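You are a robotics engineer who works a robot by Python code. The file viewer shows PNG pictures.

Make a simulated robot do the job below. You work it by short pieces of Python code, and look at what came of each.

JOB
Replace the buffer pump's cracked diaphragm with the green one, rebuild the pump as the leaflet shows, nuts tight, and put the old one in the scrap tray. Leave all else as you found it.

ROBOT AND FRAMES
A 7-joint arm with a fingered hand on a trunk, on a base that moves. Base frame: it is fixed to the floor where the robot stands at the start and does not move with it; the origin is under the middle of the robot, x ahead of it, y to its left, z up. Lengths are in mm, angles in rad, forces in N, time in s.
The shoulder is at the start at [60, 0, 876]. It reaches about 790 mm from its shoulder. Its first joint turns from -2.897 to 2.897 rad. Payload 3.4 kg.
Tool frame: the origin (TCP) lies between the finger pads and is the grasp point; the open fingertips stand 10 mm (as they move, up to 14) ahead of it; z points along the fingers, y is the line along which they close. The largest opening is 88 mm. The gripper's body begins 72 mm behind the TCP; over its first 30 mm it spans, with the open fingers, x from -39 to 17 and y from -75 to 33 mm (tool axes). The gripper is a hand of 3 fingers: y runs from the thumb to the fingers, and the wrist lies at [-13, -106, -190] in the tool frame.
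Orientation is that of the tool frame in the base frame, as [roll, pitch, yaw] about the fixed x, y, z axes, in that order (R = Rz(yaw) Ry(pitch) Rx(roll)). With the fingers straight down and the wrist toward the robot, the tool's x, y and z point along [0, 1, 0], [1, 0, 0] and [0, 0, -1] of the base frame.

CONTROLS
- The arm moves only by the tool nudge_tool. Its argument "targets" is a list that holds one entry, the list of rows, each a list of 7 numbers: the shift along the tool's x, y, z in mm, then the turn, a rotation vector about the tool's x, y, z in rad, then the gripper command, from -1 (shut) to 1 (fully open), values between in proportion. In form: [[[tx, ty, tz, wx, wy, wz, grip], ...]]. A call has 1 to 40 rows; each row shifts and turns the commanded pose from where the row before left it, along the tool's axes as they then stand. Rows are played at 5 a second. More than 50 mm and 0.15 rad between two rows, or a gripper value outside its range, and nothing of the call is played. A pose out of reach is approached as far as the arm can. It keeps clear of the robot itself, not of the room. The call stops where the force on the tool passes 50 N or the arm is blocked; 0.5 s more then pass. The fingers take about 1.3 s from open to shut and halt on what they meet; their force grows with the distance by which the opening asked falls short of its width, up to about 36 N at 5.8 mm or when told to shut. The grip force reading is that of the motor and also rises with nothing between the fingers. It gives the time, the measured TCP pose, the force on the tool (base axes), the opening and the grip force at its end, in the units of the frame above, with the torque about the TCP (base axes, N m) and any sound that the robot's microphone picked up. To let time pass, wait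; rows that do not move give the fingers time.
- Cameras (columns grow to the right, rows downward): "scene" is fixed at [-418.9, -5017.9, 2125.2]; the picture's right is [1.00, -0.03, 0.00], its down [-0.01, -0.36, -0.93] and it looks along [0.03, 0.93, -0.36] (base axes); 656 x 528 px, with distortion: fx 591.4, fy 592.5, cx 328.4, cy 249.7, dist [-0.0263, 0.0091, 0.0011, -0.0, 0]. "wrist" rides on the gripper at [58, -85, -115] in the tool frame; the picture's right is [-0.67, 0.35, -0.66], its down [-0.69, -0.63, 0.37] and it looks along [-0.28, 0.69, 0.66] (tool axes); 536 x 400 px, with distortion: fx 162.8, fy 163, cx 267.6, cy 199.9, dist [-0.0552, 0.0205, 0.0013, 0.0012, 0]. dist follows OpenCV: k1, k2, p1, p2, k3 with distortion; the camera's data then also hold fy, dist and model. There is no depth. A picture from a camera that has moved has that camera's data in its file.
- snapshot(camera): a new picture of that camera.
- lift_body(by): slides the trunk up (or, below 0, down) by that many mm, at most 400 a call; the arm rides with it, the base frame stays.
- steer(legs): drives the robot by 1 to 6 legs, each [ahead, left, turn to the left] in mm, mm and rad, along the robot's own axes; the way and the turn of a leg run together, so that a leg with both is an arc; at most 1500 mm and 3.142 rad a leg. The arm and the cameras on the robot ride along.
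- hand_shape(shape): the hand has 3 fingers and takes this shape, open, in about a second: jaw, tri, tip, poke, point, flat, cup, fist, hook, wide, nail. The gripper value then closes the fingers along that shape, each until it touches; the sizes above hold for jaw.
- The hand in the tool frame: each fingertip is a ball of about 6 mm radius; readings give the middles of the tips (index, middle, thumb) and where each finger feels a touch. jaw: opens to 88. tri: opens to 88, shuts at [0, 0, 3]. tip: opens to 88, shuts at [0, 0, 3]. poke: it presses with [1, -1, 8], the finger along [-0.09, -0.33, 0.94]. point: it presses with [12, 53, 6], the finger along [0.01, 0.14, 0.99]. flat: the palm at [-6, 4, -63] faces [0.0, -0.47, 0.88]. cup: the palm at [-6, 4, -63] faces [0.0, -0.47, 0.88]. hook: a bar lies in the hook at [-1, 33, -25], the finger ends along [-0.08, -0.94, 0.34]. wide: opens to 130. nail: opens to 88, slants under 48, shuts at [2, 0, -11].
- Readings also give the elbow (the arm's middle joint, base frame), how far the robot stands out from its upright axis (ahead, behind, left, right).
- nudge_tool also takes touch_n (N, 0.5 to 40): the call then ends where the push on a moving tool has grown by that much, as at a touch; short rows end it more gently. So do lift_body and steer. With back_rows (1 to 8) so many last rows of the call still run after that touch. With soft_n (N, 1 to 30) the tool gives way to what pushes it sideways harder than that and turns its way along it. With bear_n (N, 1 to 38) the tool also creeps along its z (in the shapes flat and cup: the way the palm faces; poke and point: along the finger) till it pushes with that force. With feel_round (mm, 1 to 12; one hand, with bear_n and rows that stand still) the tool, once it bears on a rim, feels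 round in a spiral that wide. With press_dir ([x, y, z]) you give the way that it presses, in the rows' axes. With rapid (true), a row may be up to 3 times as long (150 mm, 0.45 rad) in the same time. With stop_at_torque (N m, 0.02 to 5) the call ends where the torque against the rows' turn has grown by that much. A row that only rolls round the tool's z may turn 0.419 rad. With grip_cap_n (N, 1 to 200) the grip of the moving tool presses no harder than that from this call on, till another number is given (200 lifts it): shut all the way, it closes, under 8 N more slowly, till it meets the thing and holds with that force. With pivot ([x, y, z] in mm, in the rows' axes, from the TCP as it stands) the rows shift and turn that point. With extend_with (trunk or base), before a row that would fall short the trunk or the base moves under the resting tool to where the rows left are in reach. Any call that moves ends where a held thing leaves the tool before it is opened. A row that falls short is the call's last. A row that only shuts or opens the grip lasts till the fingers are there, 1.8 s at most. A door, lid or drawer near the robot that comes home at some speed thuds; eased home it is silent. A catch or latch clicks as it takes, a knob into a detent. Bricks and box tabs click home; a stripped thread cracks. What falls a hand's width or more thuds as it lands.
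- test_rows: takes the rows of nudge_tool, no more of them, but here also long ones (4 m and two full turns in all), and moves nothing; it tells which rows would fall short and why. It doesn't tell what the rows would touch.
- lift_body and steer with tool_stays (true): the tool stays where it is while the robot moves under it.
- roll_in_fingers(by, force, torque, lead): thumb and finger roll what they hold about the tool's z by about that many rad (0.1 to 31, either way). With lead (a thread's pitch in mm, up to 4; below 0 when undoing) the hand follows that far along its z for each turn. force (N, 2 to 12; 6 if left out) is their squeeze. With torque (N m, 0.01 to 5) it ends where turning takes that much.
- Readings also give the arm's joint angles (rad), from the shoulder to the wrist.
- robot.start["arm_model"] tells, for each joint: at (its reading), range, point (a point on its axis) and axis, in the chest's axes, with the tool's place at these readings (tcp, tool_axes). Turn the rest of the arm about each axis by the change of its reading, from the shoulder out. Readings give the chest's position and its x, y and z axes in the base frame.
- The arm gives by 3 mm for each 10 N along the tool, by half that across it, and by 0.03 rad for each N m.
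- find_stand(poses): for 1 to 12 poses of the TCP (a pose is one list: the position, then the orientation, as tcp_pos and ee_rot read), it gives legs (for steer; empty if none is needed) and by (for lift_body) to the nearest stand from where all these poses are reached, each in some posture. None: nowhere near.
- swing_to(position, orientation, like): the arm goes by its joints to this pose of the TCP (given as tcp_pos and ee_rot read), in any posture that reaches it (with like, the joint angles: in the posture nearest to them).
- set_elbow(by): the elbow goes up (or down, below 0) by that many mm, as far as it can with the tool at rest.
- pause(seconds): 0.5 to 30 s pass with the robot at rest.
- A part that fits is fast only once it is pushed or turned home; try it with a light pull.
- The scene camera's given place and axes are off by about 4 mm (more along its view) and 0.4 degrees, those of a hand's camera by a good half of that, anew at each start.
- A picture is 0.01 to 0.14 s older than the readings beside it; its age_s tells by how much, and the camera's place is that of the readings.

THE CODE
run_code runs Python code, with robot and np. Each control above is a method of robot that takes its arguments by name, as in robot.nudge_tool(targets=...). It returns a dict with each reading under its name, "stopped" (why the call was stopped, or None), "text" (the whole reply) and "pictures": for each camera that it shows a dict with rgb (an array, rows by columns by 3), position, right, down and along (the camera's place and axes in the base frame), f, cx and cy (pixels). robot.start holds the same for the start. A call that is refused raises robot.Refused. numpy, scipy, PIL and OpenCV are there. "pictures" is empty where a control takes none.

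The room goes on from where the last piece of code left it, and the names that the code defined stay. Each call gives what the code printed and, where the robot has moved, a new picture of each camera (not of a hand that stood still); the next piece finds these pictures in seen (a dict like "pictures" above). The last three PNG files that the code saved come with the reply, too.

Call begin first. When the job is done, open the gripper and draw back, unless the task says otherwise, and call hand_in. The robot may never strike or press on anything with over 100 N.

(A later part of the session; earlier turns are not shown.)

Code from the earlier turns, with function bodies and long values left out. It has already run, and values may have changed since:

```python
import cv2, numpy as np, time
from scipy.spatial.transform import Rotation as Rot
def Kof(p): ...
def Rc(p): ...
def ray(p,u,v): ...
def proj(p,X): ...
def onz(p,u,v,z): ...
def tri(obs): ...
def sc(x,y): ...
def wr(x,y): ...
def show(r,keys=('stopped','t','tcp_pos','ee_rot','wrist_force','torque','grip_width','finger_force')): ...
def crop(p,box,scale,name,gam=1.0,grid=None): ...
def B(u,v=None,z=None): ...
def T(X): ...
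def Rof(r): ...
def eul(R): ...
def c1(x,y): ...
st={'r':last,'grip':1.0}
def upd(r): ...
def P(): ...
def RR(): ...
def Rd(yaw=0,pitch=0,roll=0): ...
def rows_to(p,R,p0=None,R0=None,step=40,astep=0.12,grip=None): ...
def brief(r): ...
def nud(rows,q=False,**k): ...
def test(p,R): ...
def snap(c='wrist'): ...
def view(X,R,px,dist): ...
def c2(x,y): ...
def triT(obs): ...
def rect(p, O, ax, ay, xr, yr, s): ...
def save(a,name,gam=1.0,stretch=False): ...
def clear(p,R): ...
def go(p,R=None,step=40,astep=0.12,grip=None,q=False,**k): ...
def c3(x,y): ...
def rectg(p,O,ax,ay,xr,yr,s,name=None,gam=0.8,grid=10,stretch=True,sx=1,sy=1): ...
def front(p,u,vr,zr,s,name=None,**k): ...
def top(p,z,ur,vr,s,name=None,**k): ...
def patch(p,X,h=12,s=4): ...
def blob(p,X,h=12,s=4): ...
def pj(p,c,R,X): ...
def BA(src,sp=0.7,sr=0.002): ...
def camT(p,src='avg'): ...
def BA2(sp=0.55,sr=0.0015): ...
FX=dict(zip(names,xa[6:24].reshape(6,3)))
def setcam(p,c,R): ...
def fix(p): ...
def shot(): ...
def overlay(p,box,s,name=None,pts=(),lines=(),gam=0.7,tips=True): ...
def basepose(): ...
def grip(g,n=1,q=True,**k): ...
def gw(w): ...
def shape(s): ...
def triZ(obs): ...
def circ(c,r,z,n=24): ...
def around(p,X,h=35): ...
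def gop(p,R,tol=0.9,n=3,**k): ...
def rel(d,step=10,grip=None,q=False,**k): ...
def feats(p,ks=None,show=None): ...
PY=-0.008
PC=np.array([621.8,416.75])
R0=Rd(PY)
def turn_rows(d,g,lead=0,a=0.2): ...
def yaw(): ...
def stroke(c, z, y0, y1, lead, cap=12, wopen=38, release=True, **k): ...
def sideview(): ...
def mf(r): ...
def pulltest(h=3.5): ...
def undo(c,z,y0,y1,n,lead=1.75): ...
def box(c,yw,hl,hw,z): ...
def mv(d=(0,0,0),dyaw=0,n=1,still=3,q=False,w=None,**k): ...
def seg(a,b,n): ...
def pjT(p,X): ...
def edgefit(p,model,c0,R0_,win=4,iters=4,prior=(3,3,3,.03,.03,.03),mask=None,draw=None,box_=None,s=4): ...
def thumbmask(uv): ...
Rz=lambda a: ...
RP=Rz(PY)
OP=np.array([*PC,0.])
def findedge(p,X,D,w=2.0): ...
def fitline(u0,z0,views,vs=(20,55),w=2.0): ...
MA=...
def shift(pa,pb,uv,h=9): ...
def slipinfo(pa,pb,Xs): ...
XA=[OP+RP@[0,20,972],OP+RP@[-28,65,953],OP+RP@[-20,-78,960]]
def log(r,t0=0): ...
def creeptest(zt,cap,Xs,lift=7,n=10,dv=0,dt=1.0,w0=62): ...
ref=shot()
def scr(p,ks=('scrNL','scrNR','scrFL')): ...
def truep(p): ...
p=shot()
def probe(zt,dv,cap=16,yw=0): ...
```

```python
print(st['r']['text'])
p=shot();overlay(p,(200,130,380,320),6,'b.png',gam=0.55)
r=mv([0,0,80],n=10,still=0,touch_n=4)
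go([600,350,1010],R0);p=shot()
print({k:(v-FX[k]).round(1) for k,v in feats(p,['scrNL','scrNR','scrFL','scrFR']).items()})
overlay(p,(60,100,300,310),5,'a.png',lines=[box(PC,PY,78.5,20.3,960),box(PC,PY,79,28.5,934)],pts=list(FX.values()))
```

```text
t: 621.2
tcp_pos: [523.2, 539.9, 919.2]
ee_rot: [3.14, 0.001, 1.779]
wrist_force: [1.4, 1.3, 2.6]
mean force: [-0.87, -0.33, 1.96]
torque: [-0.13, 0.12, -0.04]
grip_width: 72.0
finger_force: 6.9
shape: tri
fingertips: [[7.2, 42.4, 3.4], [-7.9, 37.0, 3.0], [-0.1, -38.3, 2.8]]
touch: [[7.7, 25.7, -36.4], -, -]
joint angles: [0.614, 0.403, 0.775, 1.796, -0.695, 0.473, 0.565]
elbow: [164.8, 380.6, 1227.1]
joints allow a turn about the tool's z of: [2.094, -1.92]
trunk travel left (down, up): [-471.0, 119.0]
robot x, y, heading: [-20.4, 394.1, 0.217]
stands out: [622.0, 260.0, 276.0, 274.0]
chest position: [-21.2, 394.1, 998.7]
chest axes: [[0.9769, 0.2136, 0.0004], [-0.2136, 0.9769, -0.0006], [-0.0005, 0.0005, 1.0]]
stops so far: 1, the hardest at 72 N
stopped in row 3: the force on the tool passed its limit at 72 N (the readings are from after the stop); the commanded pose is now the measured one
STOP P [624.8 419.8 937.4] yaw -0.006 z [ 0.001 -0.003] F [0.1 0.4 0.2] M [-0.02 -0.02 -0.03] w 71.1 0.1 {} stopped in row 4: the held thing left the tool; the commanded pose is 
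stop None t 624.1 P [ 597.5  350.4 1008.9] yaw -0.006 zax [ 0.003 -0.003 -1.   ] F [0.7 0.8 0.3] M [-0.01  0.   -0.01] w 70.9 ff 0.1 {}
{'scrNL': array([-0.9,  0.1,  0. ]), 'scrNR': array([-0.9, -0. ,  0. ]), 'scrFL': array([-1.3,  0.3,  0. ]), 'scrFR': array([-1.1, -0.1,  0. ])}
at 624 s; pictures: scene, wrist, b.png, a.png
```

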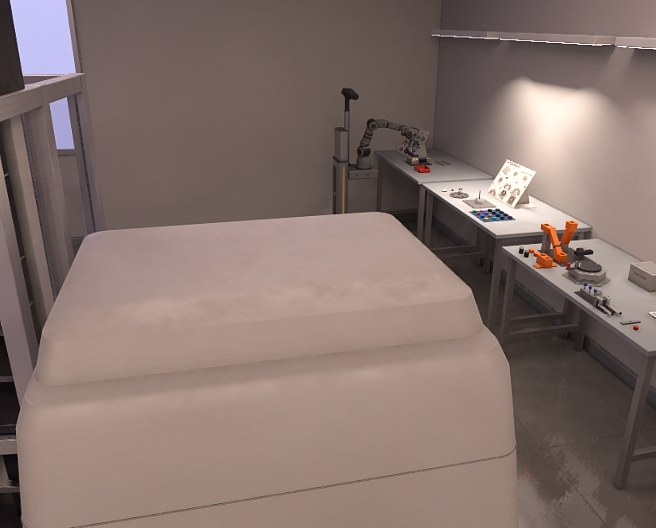

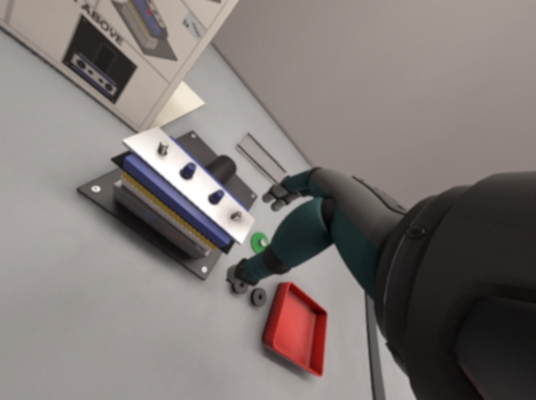

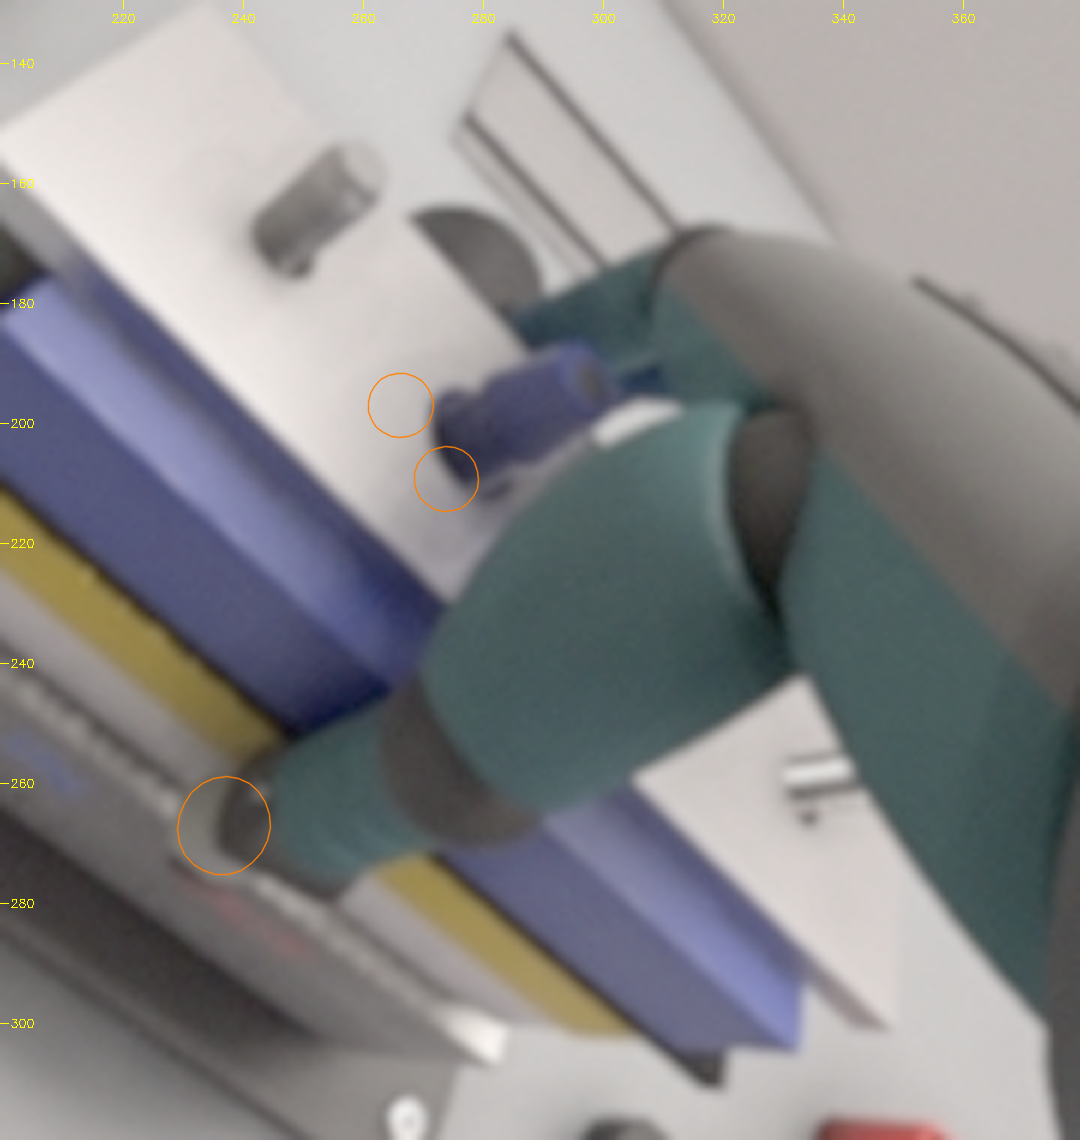

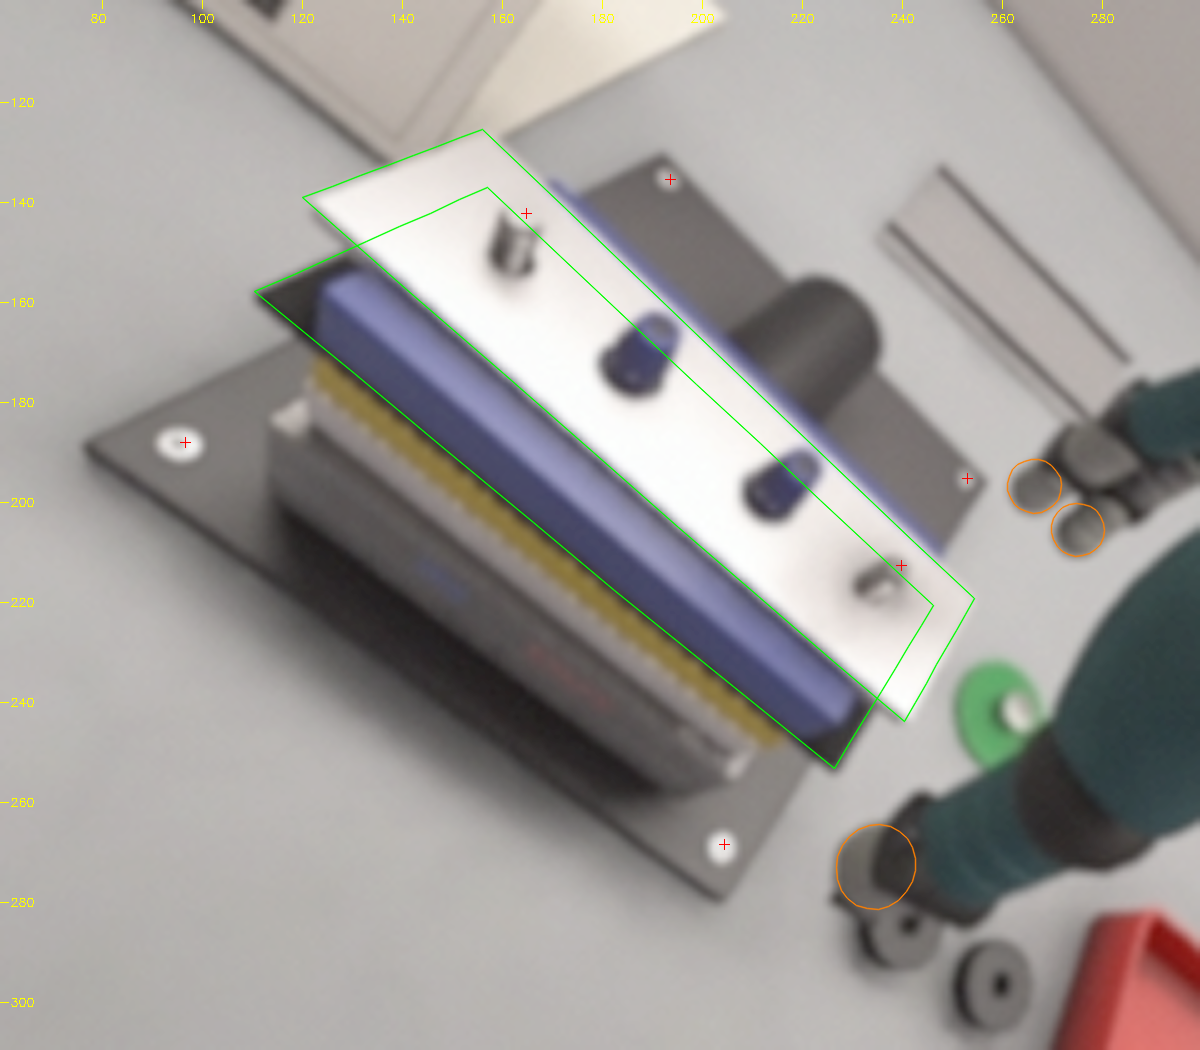

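```python
class Halt(Exception): pass
def must(r):
    if r['stopped']: raise Halt(r['stopped'])
    return r
def to(p,R=None,step=30,tn=None,tol=5):
    k={'touch_n':tn} if tn else {}
    R=RR() if R is None else R
    rows=rows_to(p,R,step=step)
    for i in range(0,len(rows),40): r=must(nud(rows[i:i+40],q=True,**k))
    e=np.linalg.norm(P()-p)
    print('at',P().round(1),'yaw %.3f'%yaw(),'w',r['grip_width'],r['finger_force'],'F',mf(r).round(1))
    if e>tol+3: raise Halt('off by %.1f'%e)
    return r
def softclose(cap,w0=63):
    must(grip(gw(w0),1,grip_cap_n=5)); must(grip(-1,4))
    for c in np.arange(7,cap+2,2): must(grip(-1,2,grip_cap_n=float(min(c,cap))))
    log(st['r'])
to([*PC,1005],R0); gop([PC[0]+0.2,417.0,965],R0,step=10,n=1)
to([PC[0]+0.2,417.0,945.5],R0,step=4,tn=4); gop([PC[0]+0.2,417.0,945.5],R0,tol=0.7)
softclose(11)
ref=shot();t0=st['r']['t'];print(truep(ref),ref['tcp'])
def liftloop(total,step=3,wmin=50.5,Xs=XA,k=0.35):
    done=0;d=np.zeros(3)
    while done<total:
        r=mv([d[0],d[1],step],n=2,still=3,q=True,touch_n=5);done+=step;f=mf(r);p=shot()
        print('P',P().round(1),'yaw %.3f'%yaw(),'F',f.round(1),'M',T(r['torque']).round(2),'w',r['grip_width'],slipinfo(ref,p,Xs),r['stopped'] and r['stopped'][:60])
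        if r['stopped'] or r['grip_width']<wmin: return False
        d=np.where(abs(f)>0.6,f*k,0)
    return True
ok=liftloop(24)
```

```text
at [ 624.8  416.2 1006.8] yaw -0.007 w 70.9 0.1 F [-1.  -0.1 -0.1]
stop None t 627.3 P [623.8 416.5 964.3] yaw -0.013 zax [-0.002 -0.007 -1.   ] F [0.7 0.4 0.1] M [-0.01  0.01 -0.02] w 70.9 ff 0.0 {}
at [623.7 418.1 944.6] yaw -0.007 w 70.9 0.1 F [ 0.9 -0.1  0.5]
stop None t 631.1 P [622.  416.7 947.3] yaw -0.008 zax [ 0.003 -0.    -1.   ] F [-0.4 -0.1  0.1] M [ 0.    0.01 -0.01] w 70.9 ff 0.0 {}
t 635.2 F [0.5 2.4 1.3] w 46.4 10.1 [[8.2, 29.9, 3.9], [-7.2, 28.6, 2.7], [0.8, -30.4, 3.9]] [[8.0, 28.8, 3.1], [-5.8, 29.6, 4.3], [1.6, -28.8, 3.1]]
[622.193 418.285] [622.621 417.683 947.152]
P [622.3 417.2 948.1] yaw -0.007 F [ 0.2  2.4 -2.8] M [ 0.   -0.03 -0.03] w 45.9 [-0.5   0.17] dn 0.6 | [-0.17 -0.17] dn -0.0 | [-0.67  0.33] dn 0.7 None
at 636 s; pictures: scene, wrist
```

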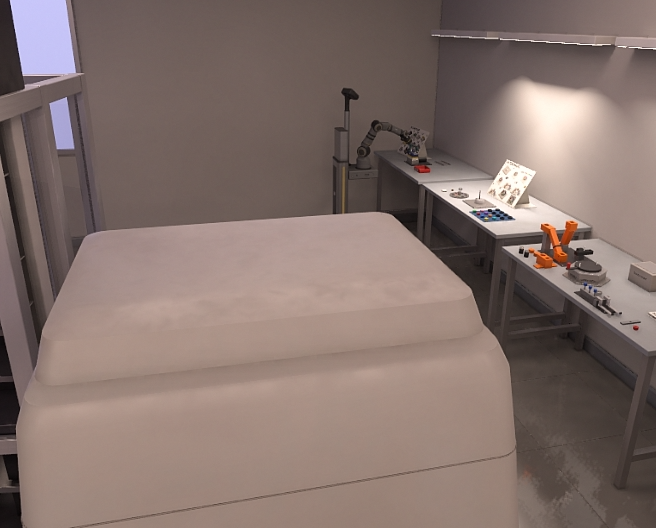

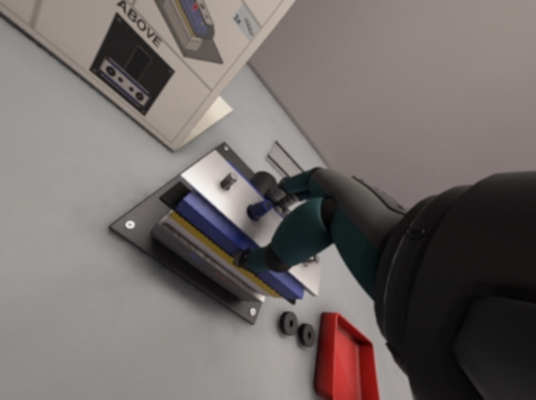

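```python
mv([0,1.2,0])
ok=liftloop(27,wmin=40)
```

```text
P [622.3 417.8 948. ] yaw -0.007 z [ 0.005 -0.001] F [ 0.5  0.6 -2.1] M [ 0.01 -0.03 -0.04] w 45.9 11.1 {} 
P [622.1 417.7 951. ] yaw -0.005 F [-0.7  1.6 -2.9] M [-0.   -0.02  0.03] w 45.7 [-0.5   1.17] dn 1.1 | [0.33 1.33] dn 1.2 | [-0.83  0.5 ] dn 0.9 None
P [622.8 418.9 954.1] yaw -0.007 F [ 0.2  0.6 -2.7] M [-0.02  0.    0.  ] w 45.8 [-1.  2.] dn 2.0 | [0.17 1.5 ] dn 1.5 | [-3.67  1.33] dn 4.1 None
P [622.6 419.6 957. ] yaw -0.007 F [ 0.4  1.1 -2.6] M [ 0.01 -0.04 -0.01] w 45.7 [-2.17  2.5 ] dn 3.5 | [-0.5   2.33] dn 3.1 | [-4.17  0.83] dn 4.6 None
P [622.  418.4 960.6] yaw -0.007 F [ 0.6  0.8 -2.5] M [0.   0.   0.03] w 45.8 [-2.83  4.  ] dn 4.9 | [-0.67  3.33] dn 4.3 | [-7.67  0.83] dn 8.6 None
P [622.8 419.2 961.9] yaw -0.007 F [-0.1  0.3 -3.1] M [ 0.04 -0.02  0.  ] w 45.8 [-3.33  4.83] dn 5.8 | [-0.17  3.33] dn 3.9 | [-8.    1.83] dn 8.9 None
P [622.2 419.6 965.4] yaw -0.007 F [-0.3 -0.3 -2.7] M [-0.01  0.02 -0.03] w 45.8 [-3.17  5.17] dn 5.9 | [0.17 3.5 ] dn 3.8 | [-8.    2.17] dn 8.9 None
P [621.5 419.6 968.4] yaw -0.007 F [ 0.5  0.8 -2.9] M [-0.   -0.01  0.01] w 45.8 [-4.17  4.67] dn 6.6 | [-1.  4.] dn 5.4 | [-8.    0.83] dn 8.9 None
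P [623.2 418.8 971.2] yaw -0.007 F [ 0.1  0.8 -2.4] M [-0.02 -0.02 -0.01] w 45.8 [-3.5  4.5] dn 5.8 | [-0.5  3.5] dn 4.4 | [-8.    1.67] dn 8.9 None
P [622.7 418.4 974.3] yaw -0.007 F [ 0.2  1.3 -2.5] M [ 0.02 -0.02  0.03] w 45.8 [-4.    4.67] dn 6.4 | [-0.83  3.33] dn 4.5 | [-8.    1.83] dn 8.9 None
at 648 s; pictures: scene, wrist
```

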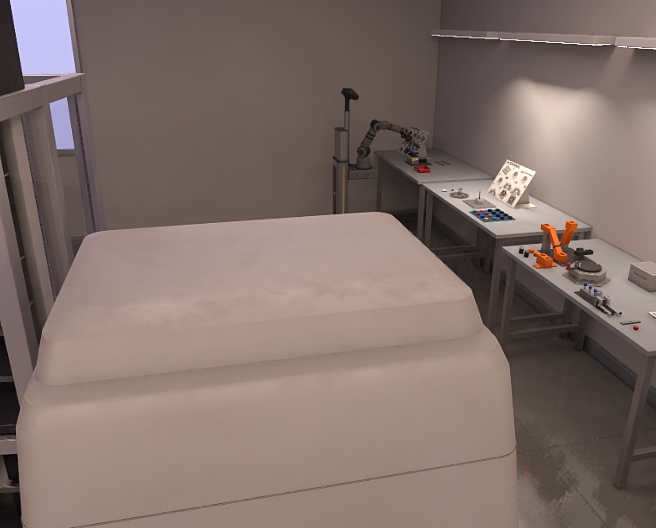

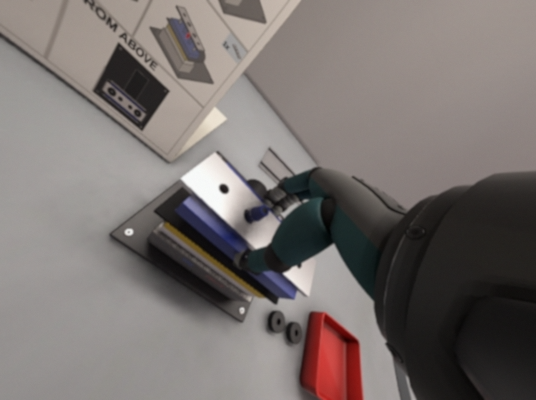

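```python
for i in range(9):
    r=mv([0,0,-3],n=2,still=3,touch_n=4)
    if mf(r)[2]>-0.3: break
print(P())
must(grip(gw(72),3))
p=shot();c,R,rms,a=edgefit(p,MA,[*PC,934],Rz(PY),win=2.5,prior=(3,3,3,.01,.01,.03),mask=thumbmask,draw=True,s=5);print((c-[*PC,934]).round(1),Rot.from_matrix(R).as_rotvec().round(3));save(a,'a.png')
```

```text
P [623.  418.5 973.9] yaw -0.007 z [ 0.003 -0.001] F [ 0.3 -0.4 -2.6] M [-0.02  0.01 -0.01] w 45.8 11.2 {} 
P [622.4 419.9 969.8] yaw -0.007 z [ 0.005 -0.001] F [-0.2 -0.4 -2.2] M [-0.03 -0.03 -0.01] w 45.8 10.7 {} 
P [623.2 417.5 966.7] yaw -0.007 z [0.005 0.001] F [ 0.  -0.1 -2.3] M [ 0.03 -0.03 -0.02] w 45.7 10.6 {} 
P [623.3 420.1 964. ] yaw -0.007 z [ 0.005 -0.001] F [ 0.1 -0.1 -2.3] M [ 0.03 -0.01 -0.02] w 45.7 10.7 {} 
P [623.4 419.1 960.8] yaw -0.007 z [ 0.003 -0.001] F [ 0.2 -0.3 -2.3] M [-0.04  0.01 -0.01] w 45.7 10.6 {} 
P [622.6 421.1 959.7] yaw -0.007 z [ 0.003 -0.001] F [-0.1 -0.4 -2.1] M [-0.04 -0.01 -0.01] w 45.7 11.8 {} 
STOP P [623.  419.2 959. ] yaw -0.007 z [ 0.003 -0.001] F [ 0.8 -0.6 -0.2] M [0.01 0.04 0.  ] w 45.7 11.2 {} stopped in row 3: the force on the tool changed by as much as was aske
[622.982 419.244 959.   ]
[-1.   0.7  2.5] [-0.011  0.    -0.01 ]
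at 658 s; pictures: scene, wrist, a.png
```

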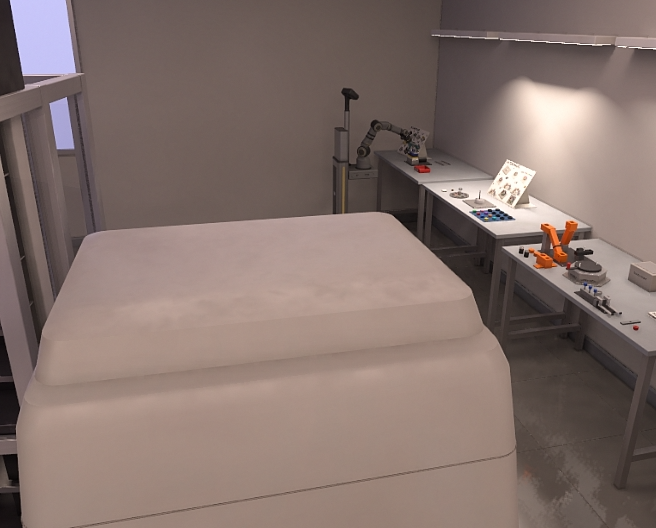

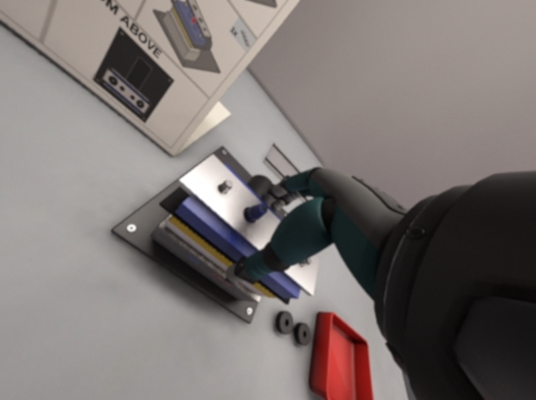

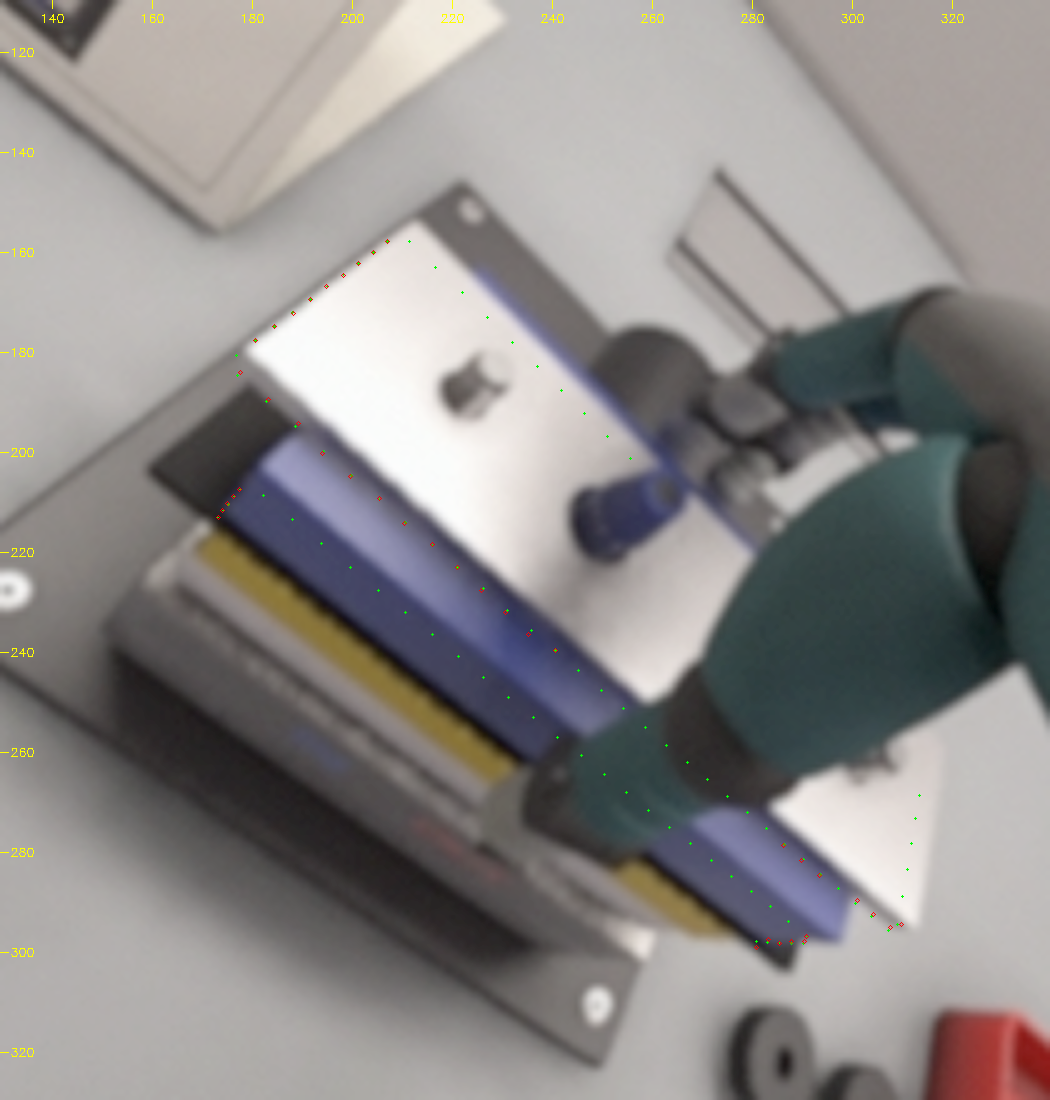

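```python
to([PC[0],PC[1],1010],R0,step=10,tn=4)
def sideview(u=593.3,name='a.png'):
    to([560,390,1010],Rd(-0.3)); to([530,385,960],Rd(-0.3,0.3)); to([520,385,925],Rd(-0.3,0.45)); p=shot()
    front(p,u,(325,510),(880,1000),7,name,grid=5)
    to([530,385,960],Rd(-0.3,0.3));to([560,390,1010],Rd(-0.3)); return p
SV=sideview()
```

```text
at [ 622.   418.1 1007.9] yaw -0.007 w 73.6 0.0 F [-0.7  0.1  0. ]
at [ 559.7  391.6 1012.7] yaw -0.300 w 73.6 0.1 F [ 0.3 -0.8  0.6]
at [527.8 382.6 960.6] yaw -0.301 w 73.6 0.0 F [-0.4  0.2  0.2]
at [521.5 384.5 922.5] yaw -0.301 w 73.6 0.0 F [-0.6  0.3  0.4]
at [529.6 384.  961.8] yaw -0.296 w 73.6 0.1 F [-0.7  0.7  0. ]
at [ 558.3  389.  1008.7] yaw -0.297 w 73.6 0.1 F [-1.  -0.2  0.2]
at 666 s; pictures: scene, wrist, a.png
```

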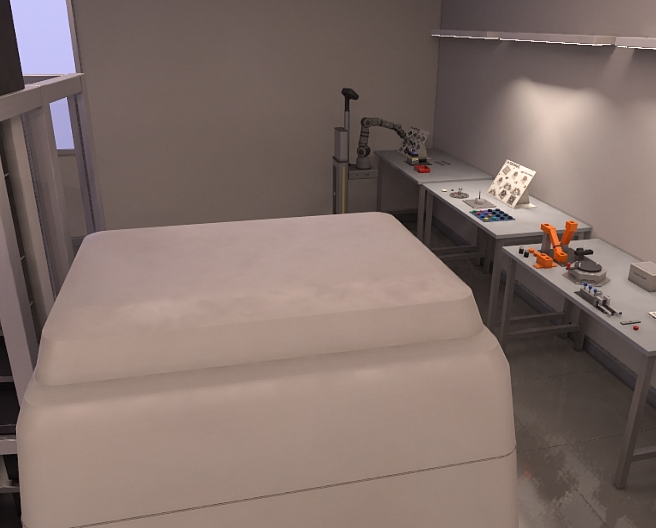

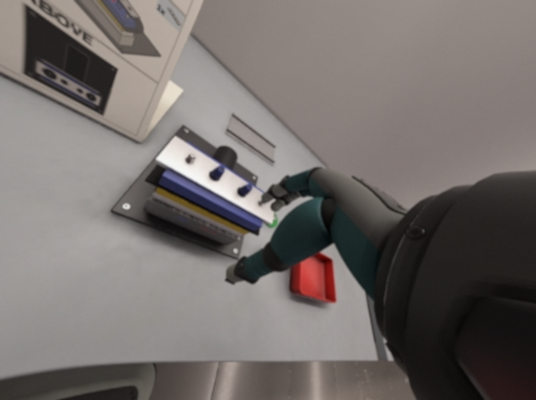

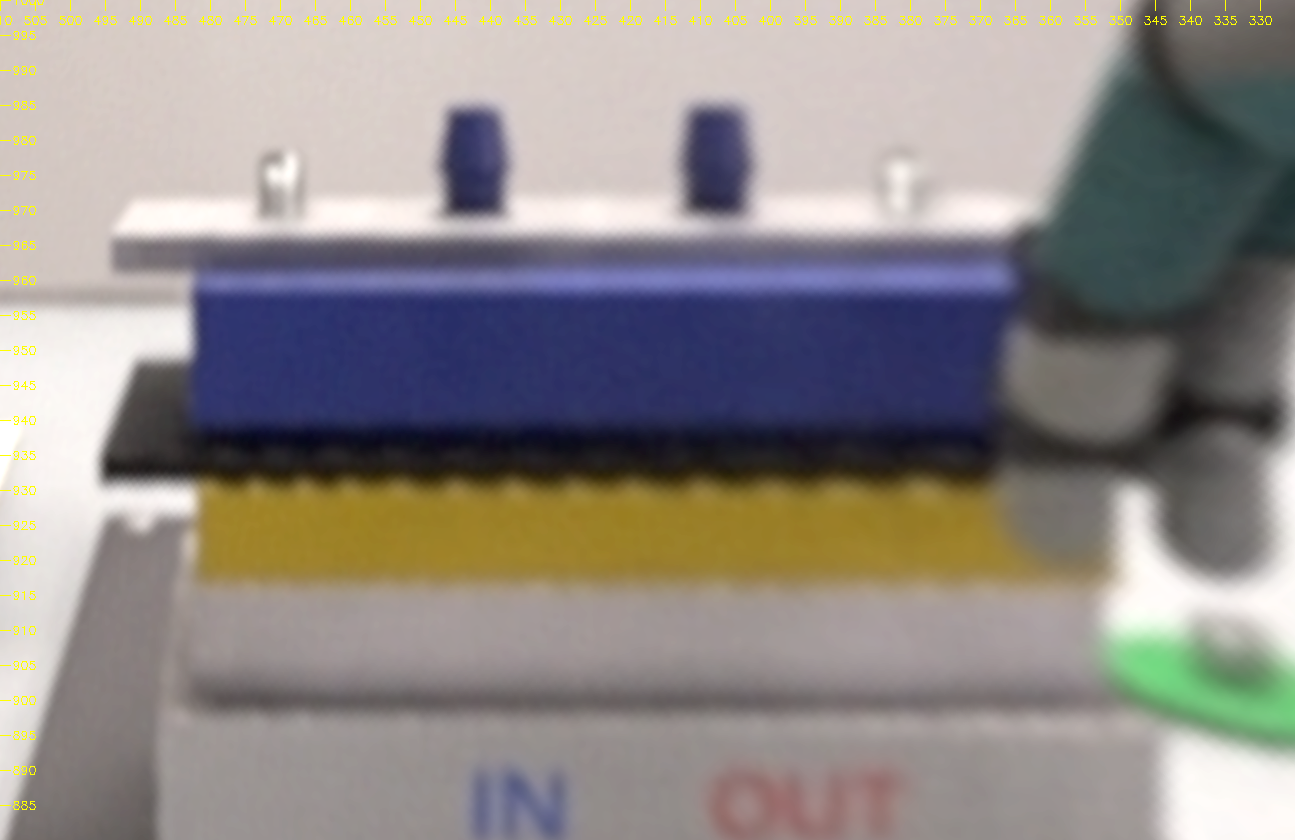

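```python
def probe(zt,dv,cap=16,yw=0):
    to([PC[0]+0.3,PC[1]+dv,zt],Rd(PY+yw),step=6,tn=4)
    must(grip(gw(63),1,grip_cap_n=cap)); must(grip(-1,6));print(st['r']['shape'],'z',P()[2].round(1),'dv',(P()[1]-PC[1]).round(1),end=' ');log(st['r']);must(grip(gw(72),3))
to([*PC,1015],R0)
for s_ in ('jaw','tip'):
    shape(s_);grip(gw(74),2)
    for zt,dv in ((952,0),(948,0),(955,0),(951,2)): probe(zt,dv,20)
    to([*PC,1015],R0,tn=4)
shape('wide');print(st['r']['text'])
for g in (0.4,0.1,-0.1): r=grip(g,2);log(r)
```

```text
at [ 623.4  419.8 1014.2] yaw -0.011 w 73.6 0.0 F [-0.2 -0.4  0.3]
at [621.5 416.5 955.6] yaw -0.008 w 75.5 0.0 F [ 0.3  0.3 -0.4]
jaw z 955.4 dv -0.4 t 676.3 F [0.2 0.2 0.3] w 50.8 20.0 [[5.3, 30.9, 2.9], [-9.0, 32.1, 2.5], [0.0, -32.5, 2.1]] [[5.4, 28.0, 3.8], [-8.5, 27.7, 2.9], [0.1, -30.3, 3.2]]
at [623.2 415.5 945.6] yaw -0.006 w 72.4 0.1 F [ 0.2 -0.8  0.3]
jaw z 945.3 dv -1.0 t 681.7 F [-0.4 -0.1  0.1] w 45.5 20.0 [[5.4, 29.9, 3.2], [-8.6, 30.9, 3.2], [-0.2, -30.3, 3.8]] [[4.3, 29.2, 2.9], [-9.3, 28.5, 2.5], [0.0, -29.0, 3.7]]
at [622.1 416.7 955.2] yaw -0.008 w 73.1 0.2 F [-0.   0.3 -0.3]
jaw z 955.3 dv -0.1 t 687.5 F [0.6 0.  0.2] w 50.2 19.8 [[4.3, 30.6, 2.8], [-10.2, 32.4, 3.1], [0.0, -32.9, 2.5]] [[4.8, 28.8, 3.4], [-10.4, 28.9, 2.5], [-0.7, -28.7, 3.2]]
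at [621.9 418.8 951.1] yaw -0.007 w 72.9 0.0 F [-0.3 -0.9 -0.4]
jaw z 951.1 dv 1.7 t 692.7 F [ 0.8 -0.2  0.5] w 43.2 19.6 [[4.9, 28.1, 3.3], [-10.7, 29.2, 2.5], [1.1, -30.1, 3.6]] [[4.5, 28.2, 3.1], [-11.3, 27.4, 7.0], [1.3, -29.9, 2.7]]
at [ 621.6  418.9 1015. ] yaw -0.008 w 73.5 0.1 F [-0.5  0.  -0.8]
at [620.3 415.2 952.5] yaw -0.008 w 74.2 0.1 F [-0.2 -0.5 -0.3]
tip z 952.4 dv -1.7 t 705.3 F [ 0.5 -0.1  0.2] w 43.2 19.8 [[0.2, 28.3, 2.8], [-8.4, -2.4, -46.4], [0.2, -28.5, 2.9]] [[0.0, 29.0, 3.7], None, [-0.1, -28.8, 3.6]]
at [622.  416.6 947.8] yaw -0.009 w 74.7 0.0 F [-0.5 -0.2 -0.3]
tip z 947.7 dv -0.5 t 711.6 F [0.5 0.1 0.2] w 36.4 20.1 [[0.1, 23.4, 3.0], [-8.2, -2.3, -49.2], [1.0, -28.8, 2.6]] [[-0.9, 27.9, 0.3], [-10.3, 14.6, -22.2], [0.9, -29.7, 2.7]]
at [621.3 416.8 955.4] yaw -0.004 w 72.5 0.0 F [-0.5 -0.1  0.1]
tip z 955.3 dv 2.1 t 717.5 F [0.3 1.  0.2] w 41.8 20.2 [[-0.1, 27.3, 2.7], [-6.5, -3.7, -47.7], [0.7, -29.5, 3.1]] [[0.1, 28.4, 3.1], None, [-0.3, -30.2, 3.4]]
at [622.7 418.5 951.9] yaw -0.013 w 68.9 0.1 F [-0.  -0.6  0.7]
tip z 951.8 dv 2.0 t 723.4 F [0.7 0.4 0.3] w 42.1 20.3 [[-0.7, 27.8, 2.5], [-6.6, -3.2, -49.0], [0.7, -29.9, 2.5]] [[-1.1, 27.8, 3.3], None, [-0.3, -29.8, 3.0]]
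at [ 619.7  419.7 1015. ] yaw -0.005 w 73.6 0.1 F [-0.7 -0.7  0.7]
t: 728.9
tcp_pos: [518.6, 539.6, 1015.0]
ee_rot: [-3.141, 0.006, 1.774]
wrist_force: [-1.3, 1.5, 0.1]
torque: [-0.02, -0.01, 0.01]
grip_width: 127.6
finger_force: 0.0
shape: wide
fingertips: [[4.4, 69.9, -12.3], [-8.7, 65.0, -8.6], [-1.0, -69.9, -12.0]]
joint angles: [0.675, 0.269, 0.841, 1.627, -0.4, 0.714, 0.312]
elbow: [132.7, 389.2, 1245.2]
trunk travel left (down, up): [-472.0, 118.0]
robot x, y, heading: [-20.4, 394.1, 0.217]
stands out: [636.0, 260.0, 276.0, 274.0]
chest position: [-20.5, 394.1, 998.4]
chest axes: [[0.9769, 0.2135, 0.0002], [-0.2135, 0.9769, -0.0005], [-0.0003, 0.0005, 1.0]]
stops so far: 1, the hardest at 72 N
t 730.4 F [ 0.  -0.1  0. ] w 88.3 0.0 [[5.4, 47.5, 3.2], [-8.7, 51.1, 1.3], [-0.5, -52.8, -0.3]] None
t 732.1 F [-0.3 -0.  -0.2] w 72.9 0.1 [[5.2, 41.3, 5.4], [-8.6, 40.7, 3.3], [0.4, -38.3, 3.1]] None
t 733.1 F [0.  0.2 0.3] w 57.9 0.1 [[4.6, 35.5, 2.9], [-9.1, 34.6, 3.4], [-0.8, -36.2, 1.6]] None
at 733 s; pictures: scene, wrist
```

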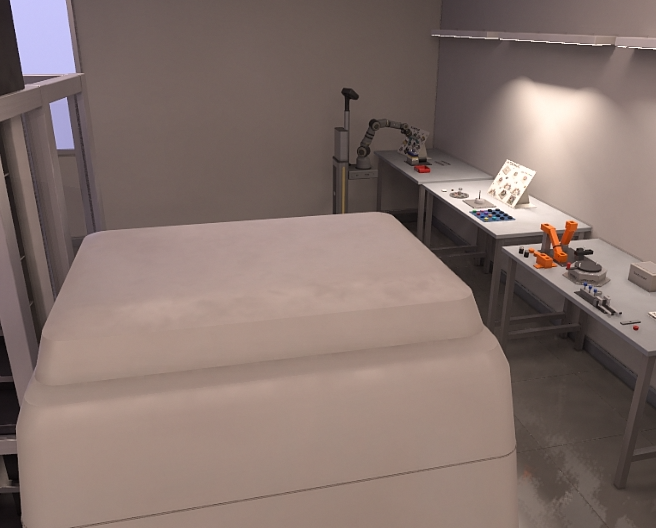

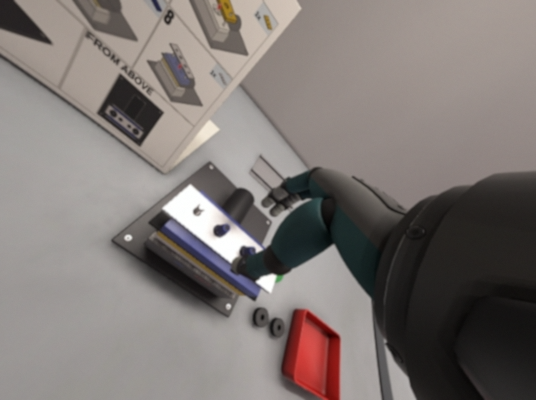

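```python
shape('tri');grip(gw(60),2,grip_cap_n=200)
r=upd(robot.lift_body(by=100));brief(r)
R90=Rd(PY+np.pi/2)
test([*PC,1030],R90)
to([*PC,1030],R90); gop([*PC,1000],R90,n=2)
print(st['r']['text'])
p=shot();H0=p
top(p,984.5,(580,660),(330,500),7,'a.png',grid=5)
print(scr(p,('scrNL','scrNR')))
```

```text
stop None t 737.5 P [ 619.5  418.7 1114.2] yaw -0.005 zax [-0.001 -0.006 -1.   ] F [-0.8 -0.1  0.4] M [0.   0.02 0.04] w 59.2 ff 0.1 {}
every row is in reach
fingertips at the last pose, as now bent (base frame): [[509.0, 572.0, 1027.0], [523.0, 575.0, 1028.0], [530.0, 503.0, 1029.0]]
at [ 623.2  416.  1031.4] yaw 1.555 w 59.2 0.1 F [ 0.2 -0.  -0.6]
stop None t 743.0 P [621.2 417.1 999.8] yaw 1.561 zax [ 0.003 -0.001 -1.   ] F [-0.8 -0.3  0.4] M [-0.   -0.01 -0.03] w 59.2 ff 0.2 {}
t: 743.0
tcp_pos: [520.6, 537.4, 999.8]
ee_rot: [-3.141, 0.003, -2.941]
wrist_force: [-0.7, -0.5, 0.4]
torque: [0.0, -0.01, -0.03]
grip_width: 59.2
finger_force: 0.2
shape: tri
fingertips: [[7.5, 35.8, 4.2], [-6.2, 36.0, 2.6], [-0.3, -35.6, 2.3]]
joint angles: [0.726, 1.134, 1.22, 1.096, -0.386, 1.332, -1.396]
elbow: [263.3, 316.3, 1199.5]
joints allow a turn about the tool's z of: [3.665, -0.524]
trunk travel left (down, up): [-572.0, 18.0]
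robot x, y, heading: [-20.4, 394.1, 0.217]
stands out: [611.0, 260.0, 276.0, 274.0]
chest position: [-19.9, 394.2, 1098.8]
chest axes: [[0.9769, 0.2135, 0.0], [-0.2135, 0.9769, -0.0002], [0.0, 0.0002, 1.0]]
stops so far: 1, the hardest at 72 N
[ 0.749 -0.71 ]
at 743 s; pictures: scene, wrist, a.png
```

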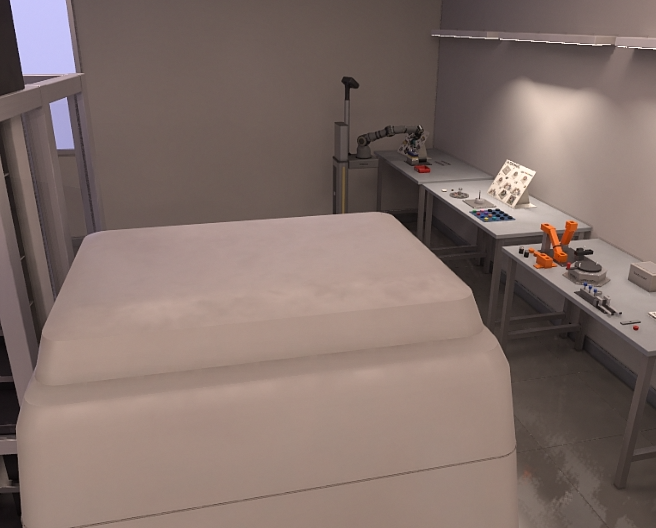

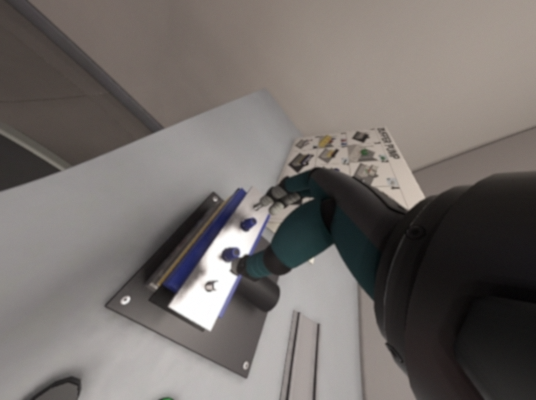

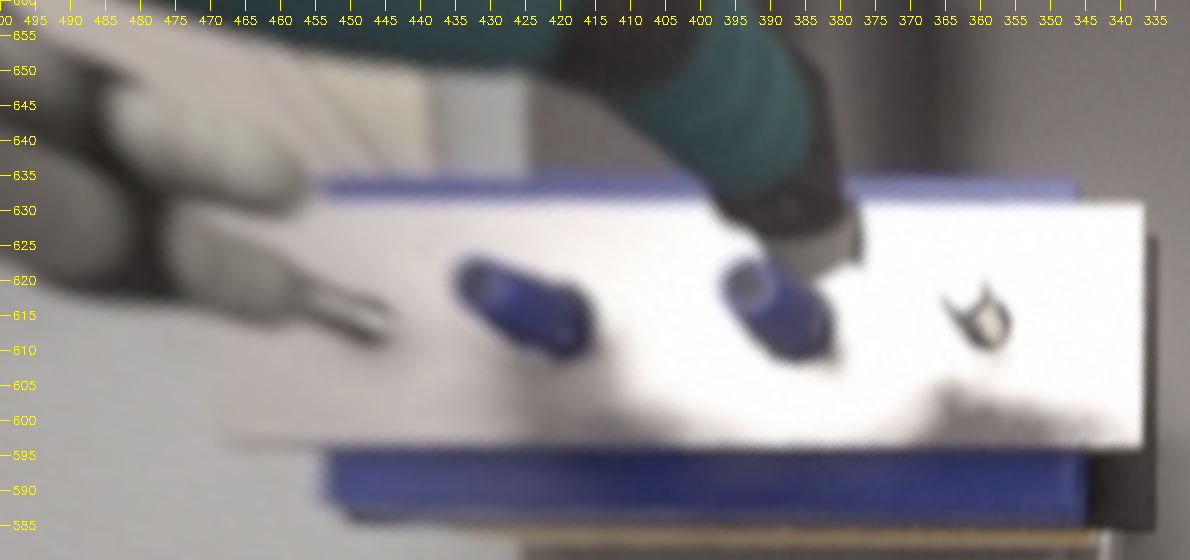

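```python
top(H0,978.5,(600,640),(380,450),10,'b.png',grid=5)
gop([PC[0],PC[1]-0.3,985],R90,n=2,step=5,touch_n=4)
to([PC[0],PC[1]-0.3,972],R90,step=3,tn=3); gop([PC[0],PC[1]-0.3,972],R90,n=2,tol=0.7,touch_n=3)
p0=shot();print(p0['tcp'],scr(p0,('scrNL','scrNR')))
softclose(9,56)
ref=shot()
save(np.hstack([overlay(x,(170,160,320,340),4.5) for x in (p0,ref)]),'a.png')
```

```text
stop None t 745.5 P [622.6 415.3 984.7] yaw 1.567 zax [ 0.  0. -1.] F [-0.2 -0.1  0.6] M [ 0.   -0.04 -0.05] w 59.2 ff 0.2 {}
at [620.4 417.6 973.2] yaw 1.558 w 59.2 0.1 F [-0.9 -1.   0. ]
stop None t 748.5 P [621.  416.9 972.2] yaw 1.567 zax [-0.001  0.001 -1.   ] F [ 0.8 -0.2  1.2] M [-0.    0.03  0.01] w 59.2 ff 0.0 {}
[621.428 417.08  971.409] [ 0.505 -0.432]
t 751.6 F [-0.1 -0.4  0.5] w 43.6 9.1 [[7.8, 26.6, 2.6], [-7.8, 26.8, 2.8], [-0.6, -30.0, 2.8]] [[4.8, 23.7, 4.1], [-4.7, 25.7, 3.9], [-0.1, -26.0, 3.2]]
at 752 s; pictures: scene, wrist, b.png, a.png
```

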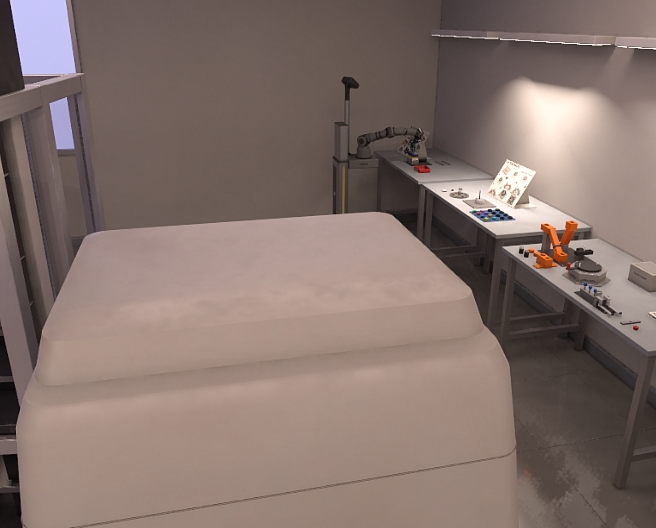

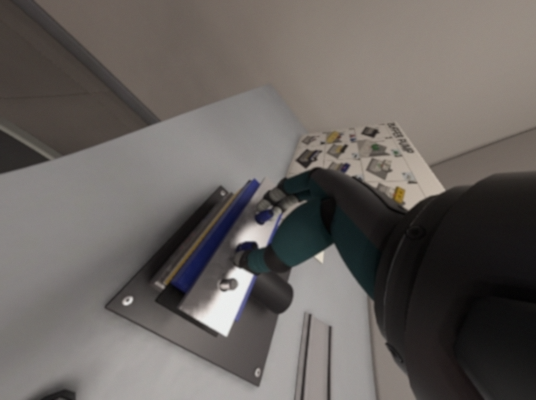

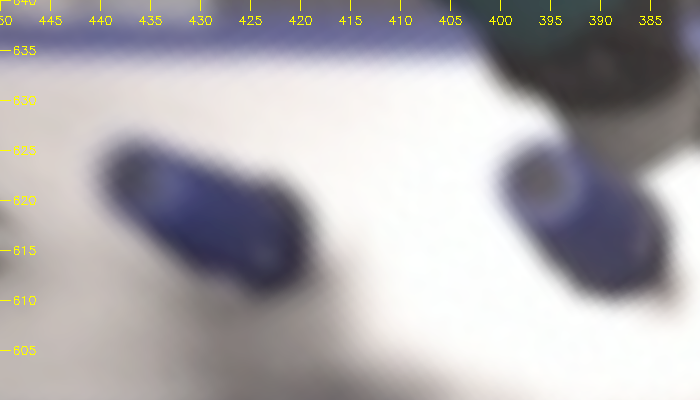

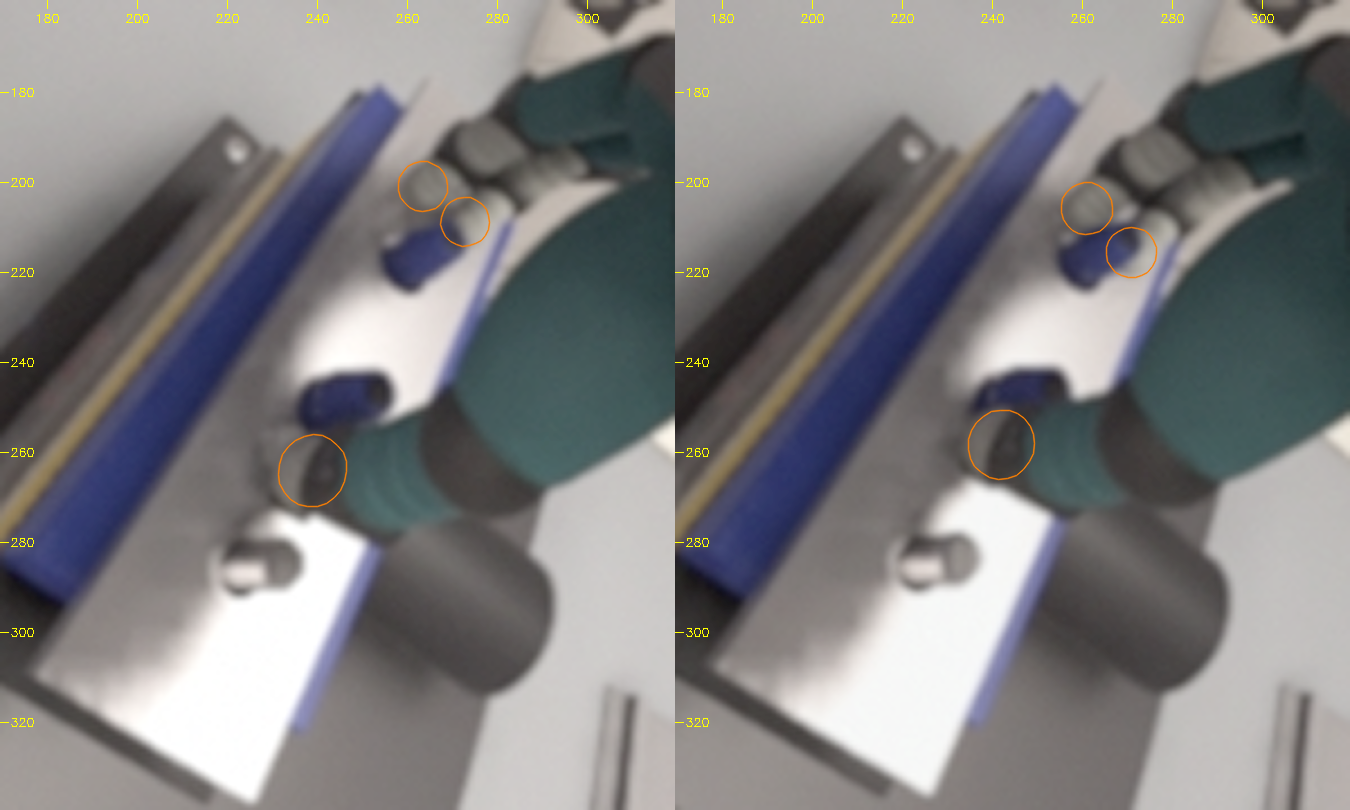

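```python
XH=[OP+RP@[20,-78,960],OP+RP@[-20,-78,960],OP+RP@[-28,65,953]]
ok=liftloop(30,wmin=38,Xs=XH)
log(st['r'])
```

```text
P [621.8 414.1 975.9] yaw 1.566 F [ 0.8 -2.2  1.8] M [-0.08 -0.   -0.05] w 30.6 [-1.5  -6.33] dn 5.2 | [ 0.17 -6.  ] dn 3.3 | [-1.33 -0.5 ] dn 1.3 None
t 752.9 F [ 0.8 -2.2  1.8] w 30.6 8.7 [[8.9, 23.0, 3.5], [-8.2, 18.0, 2.1], [-1.0, -23.2, 2.1]] [[5.9, 26.4, 7.7], [-5.8, 22.0, 6.7], [-1.0, -22.3, 2.3]]
at 753 s; pictures: scene, wrist
```

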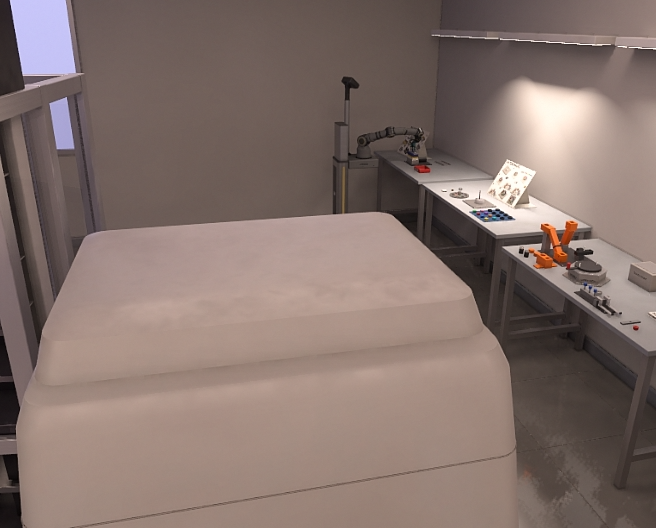

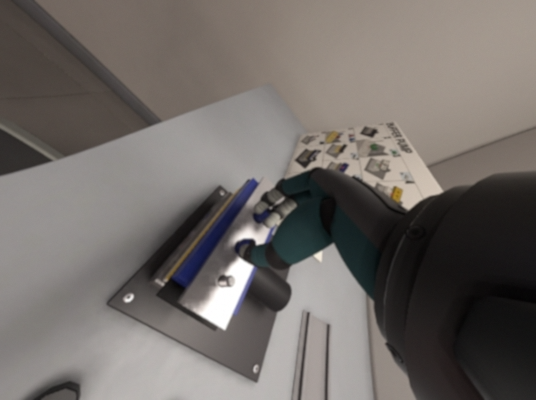

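```python
p=shot()
save(np.hstack([overlay(x,(215,180,300,295),8,gam=0.55) for x in (ref,p)]),'a.png')
save(np.hstack([overlay(x,(215,180,300,295),8,gam=0.55,tips=False) for x in (ref,p)]),'b.png')
```

```text
at 753 s; pictures: a.png, b.png
```

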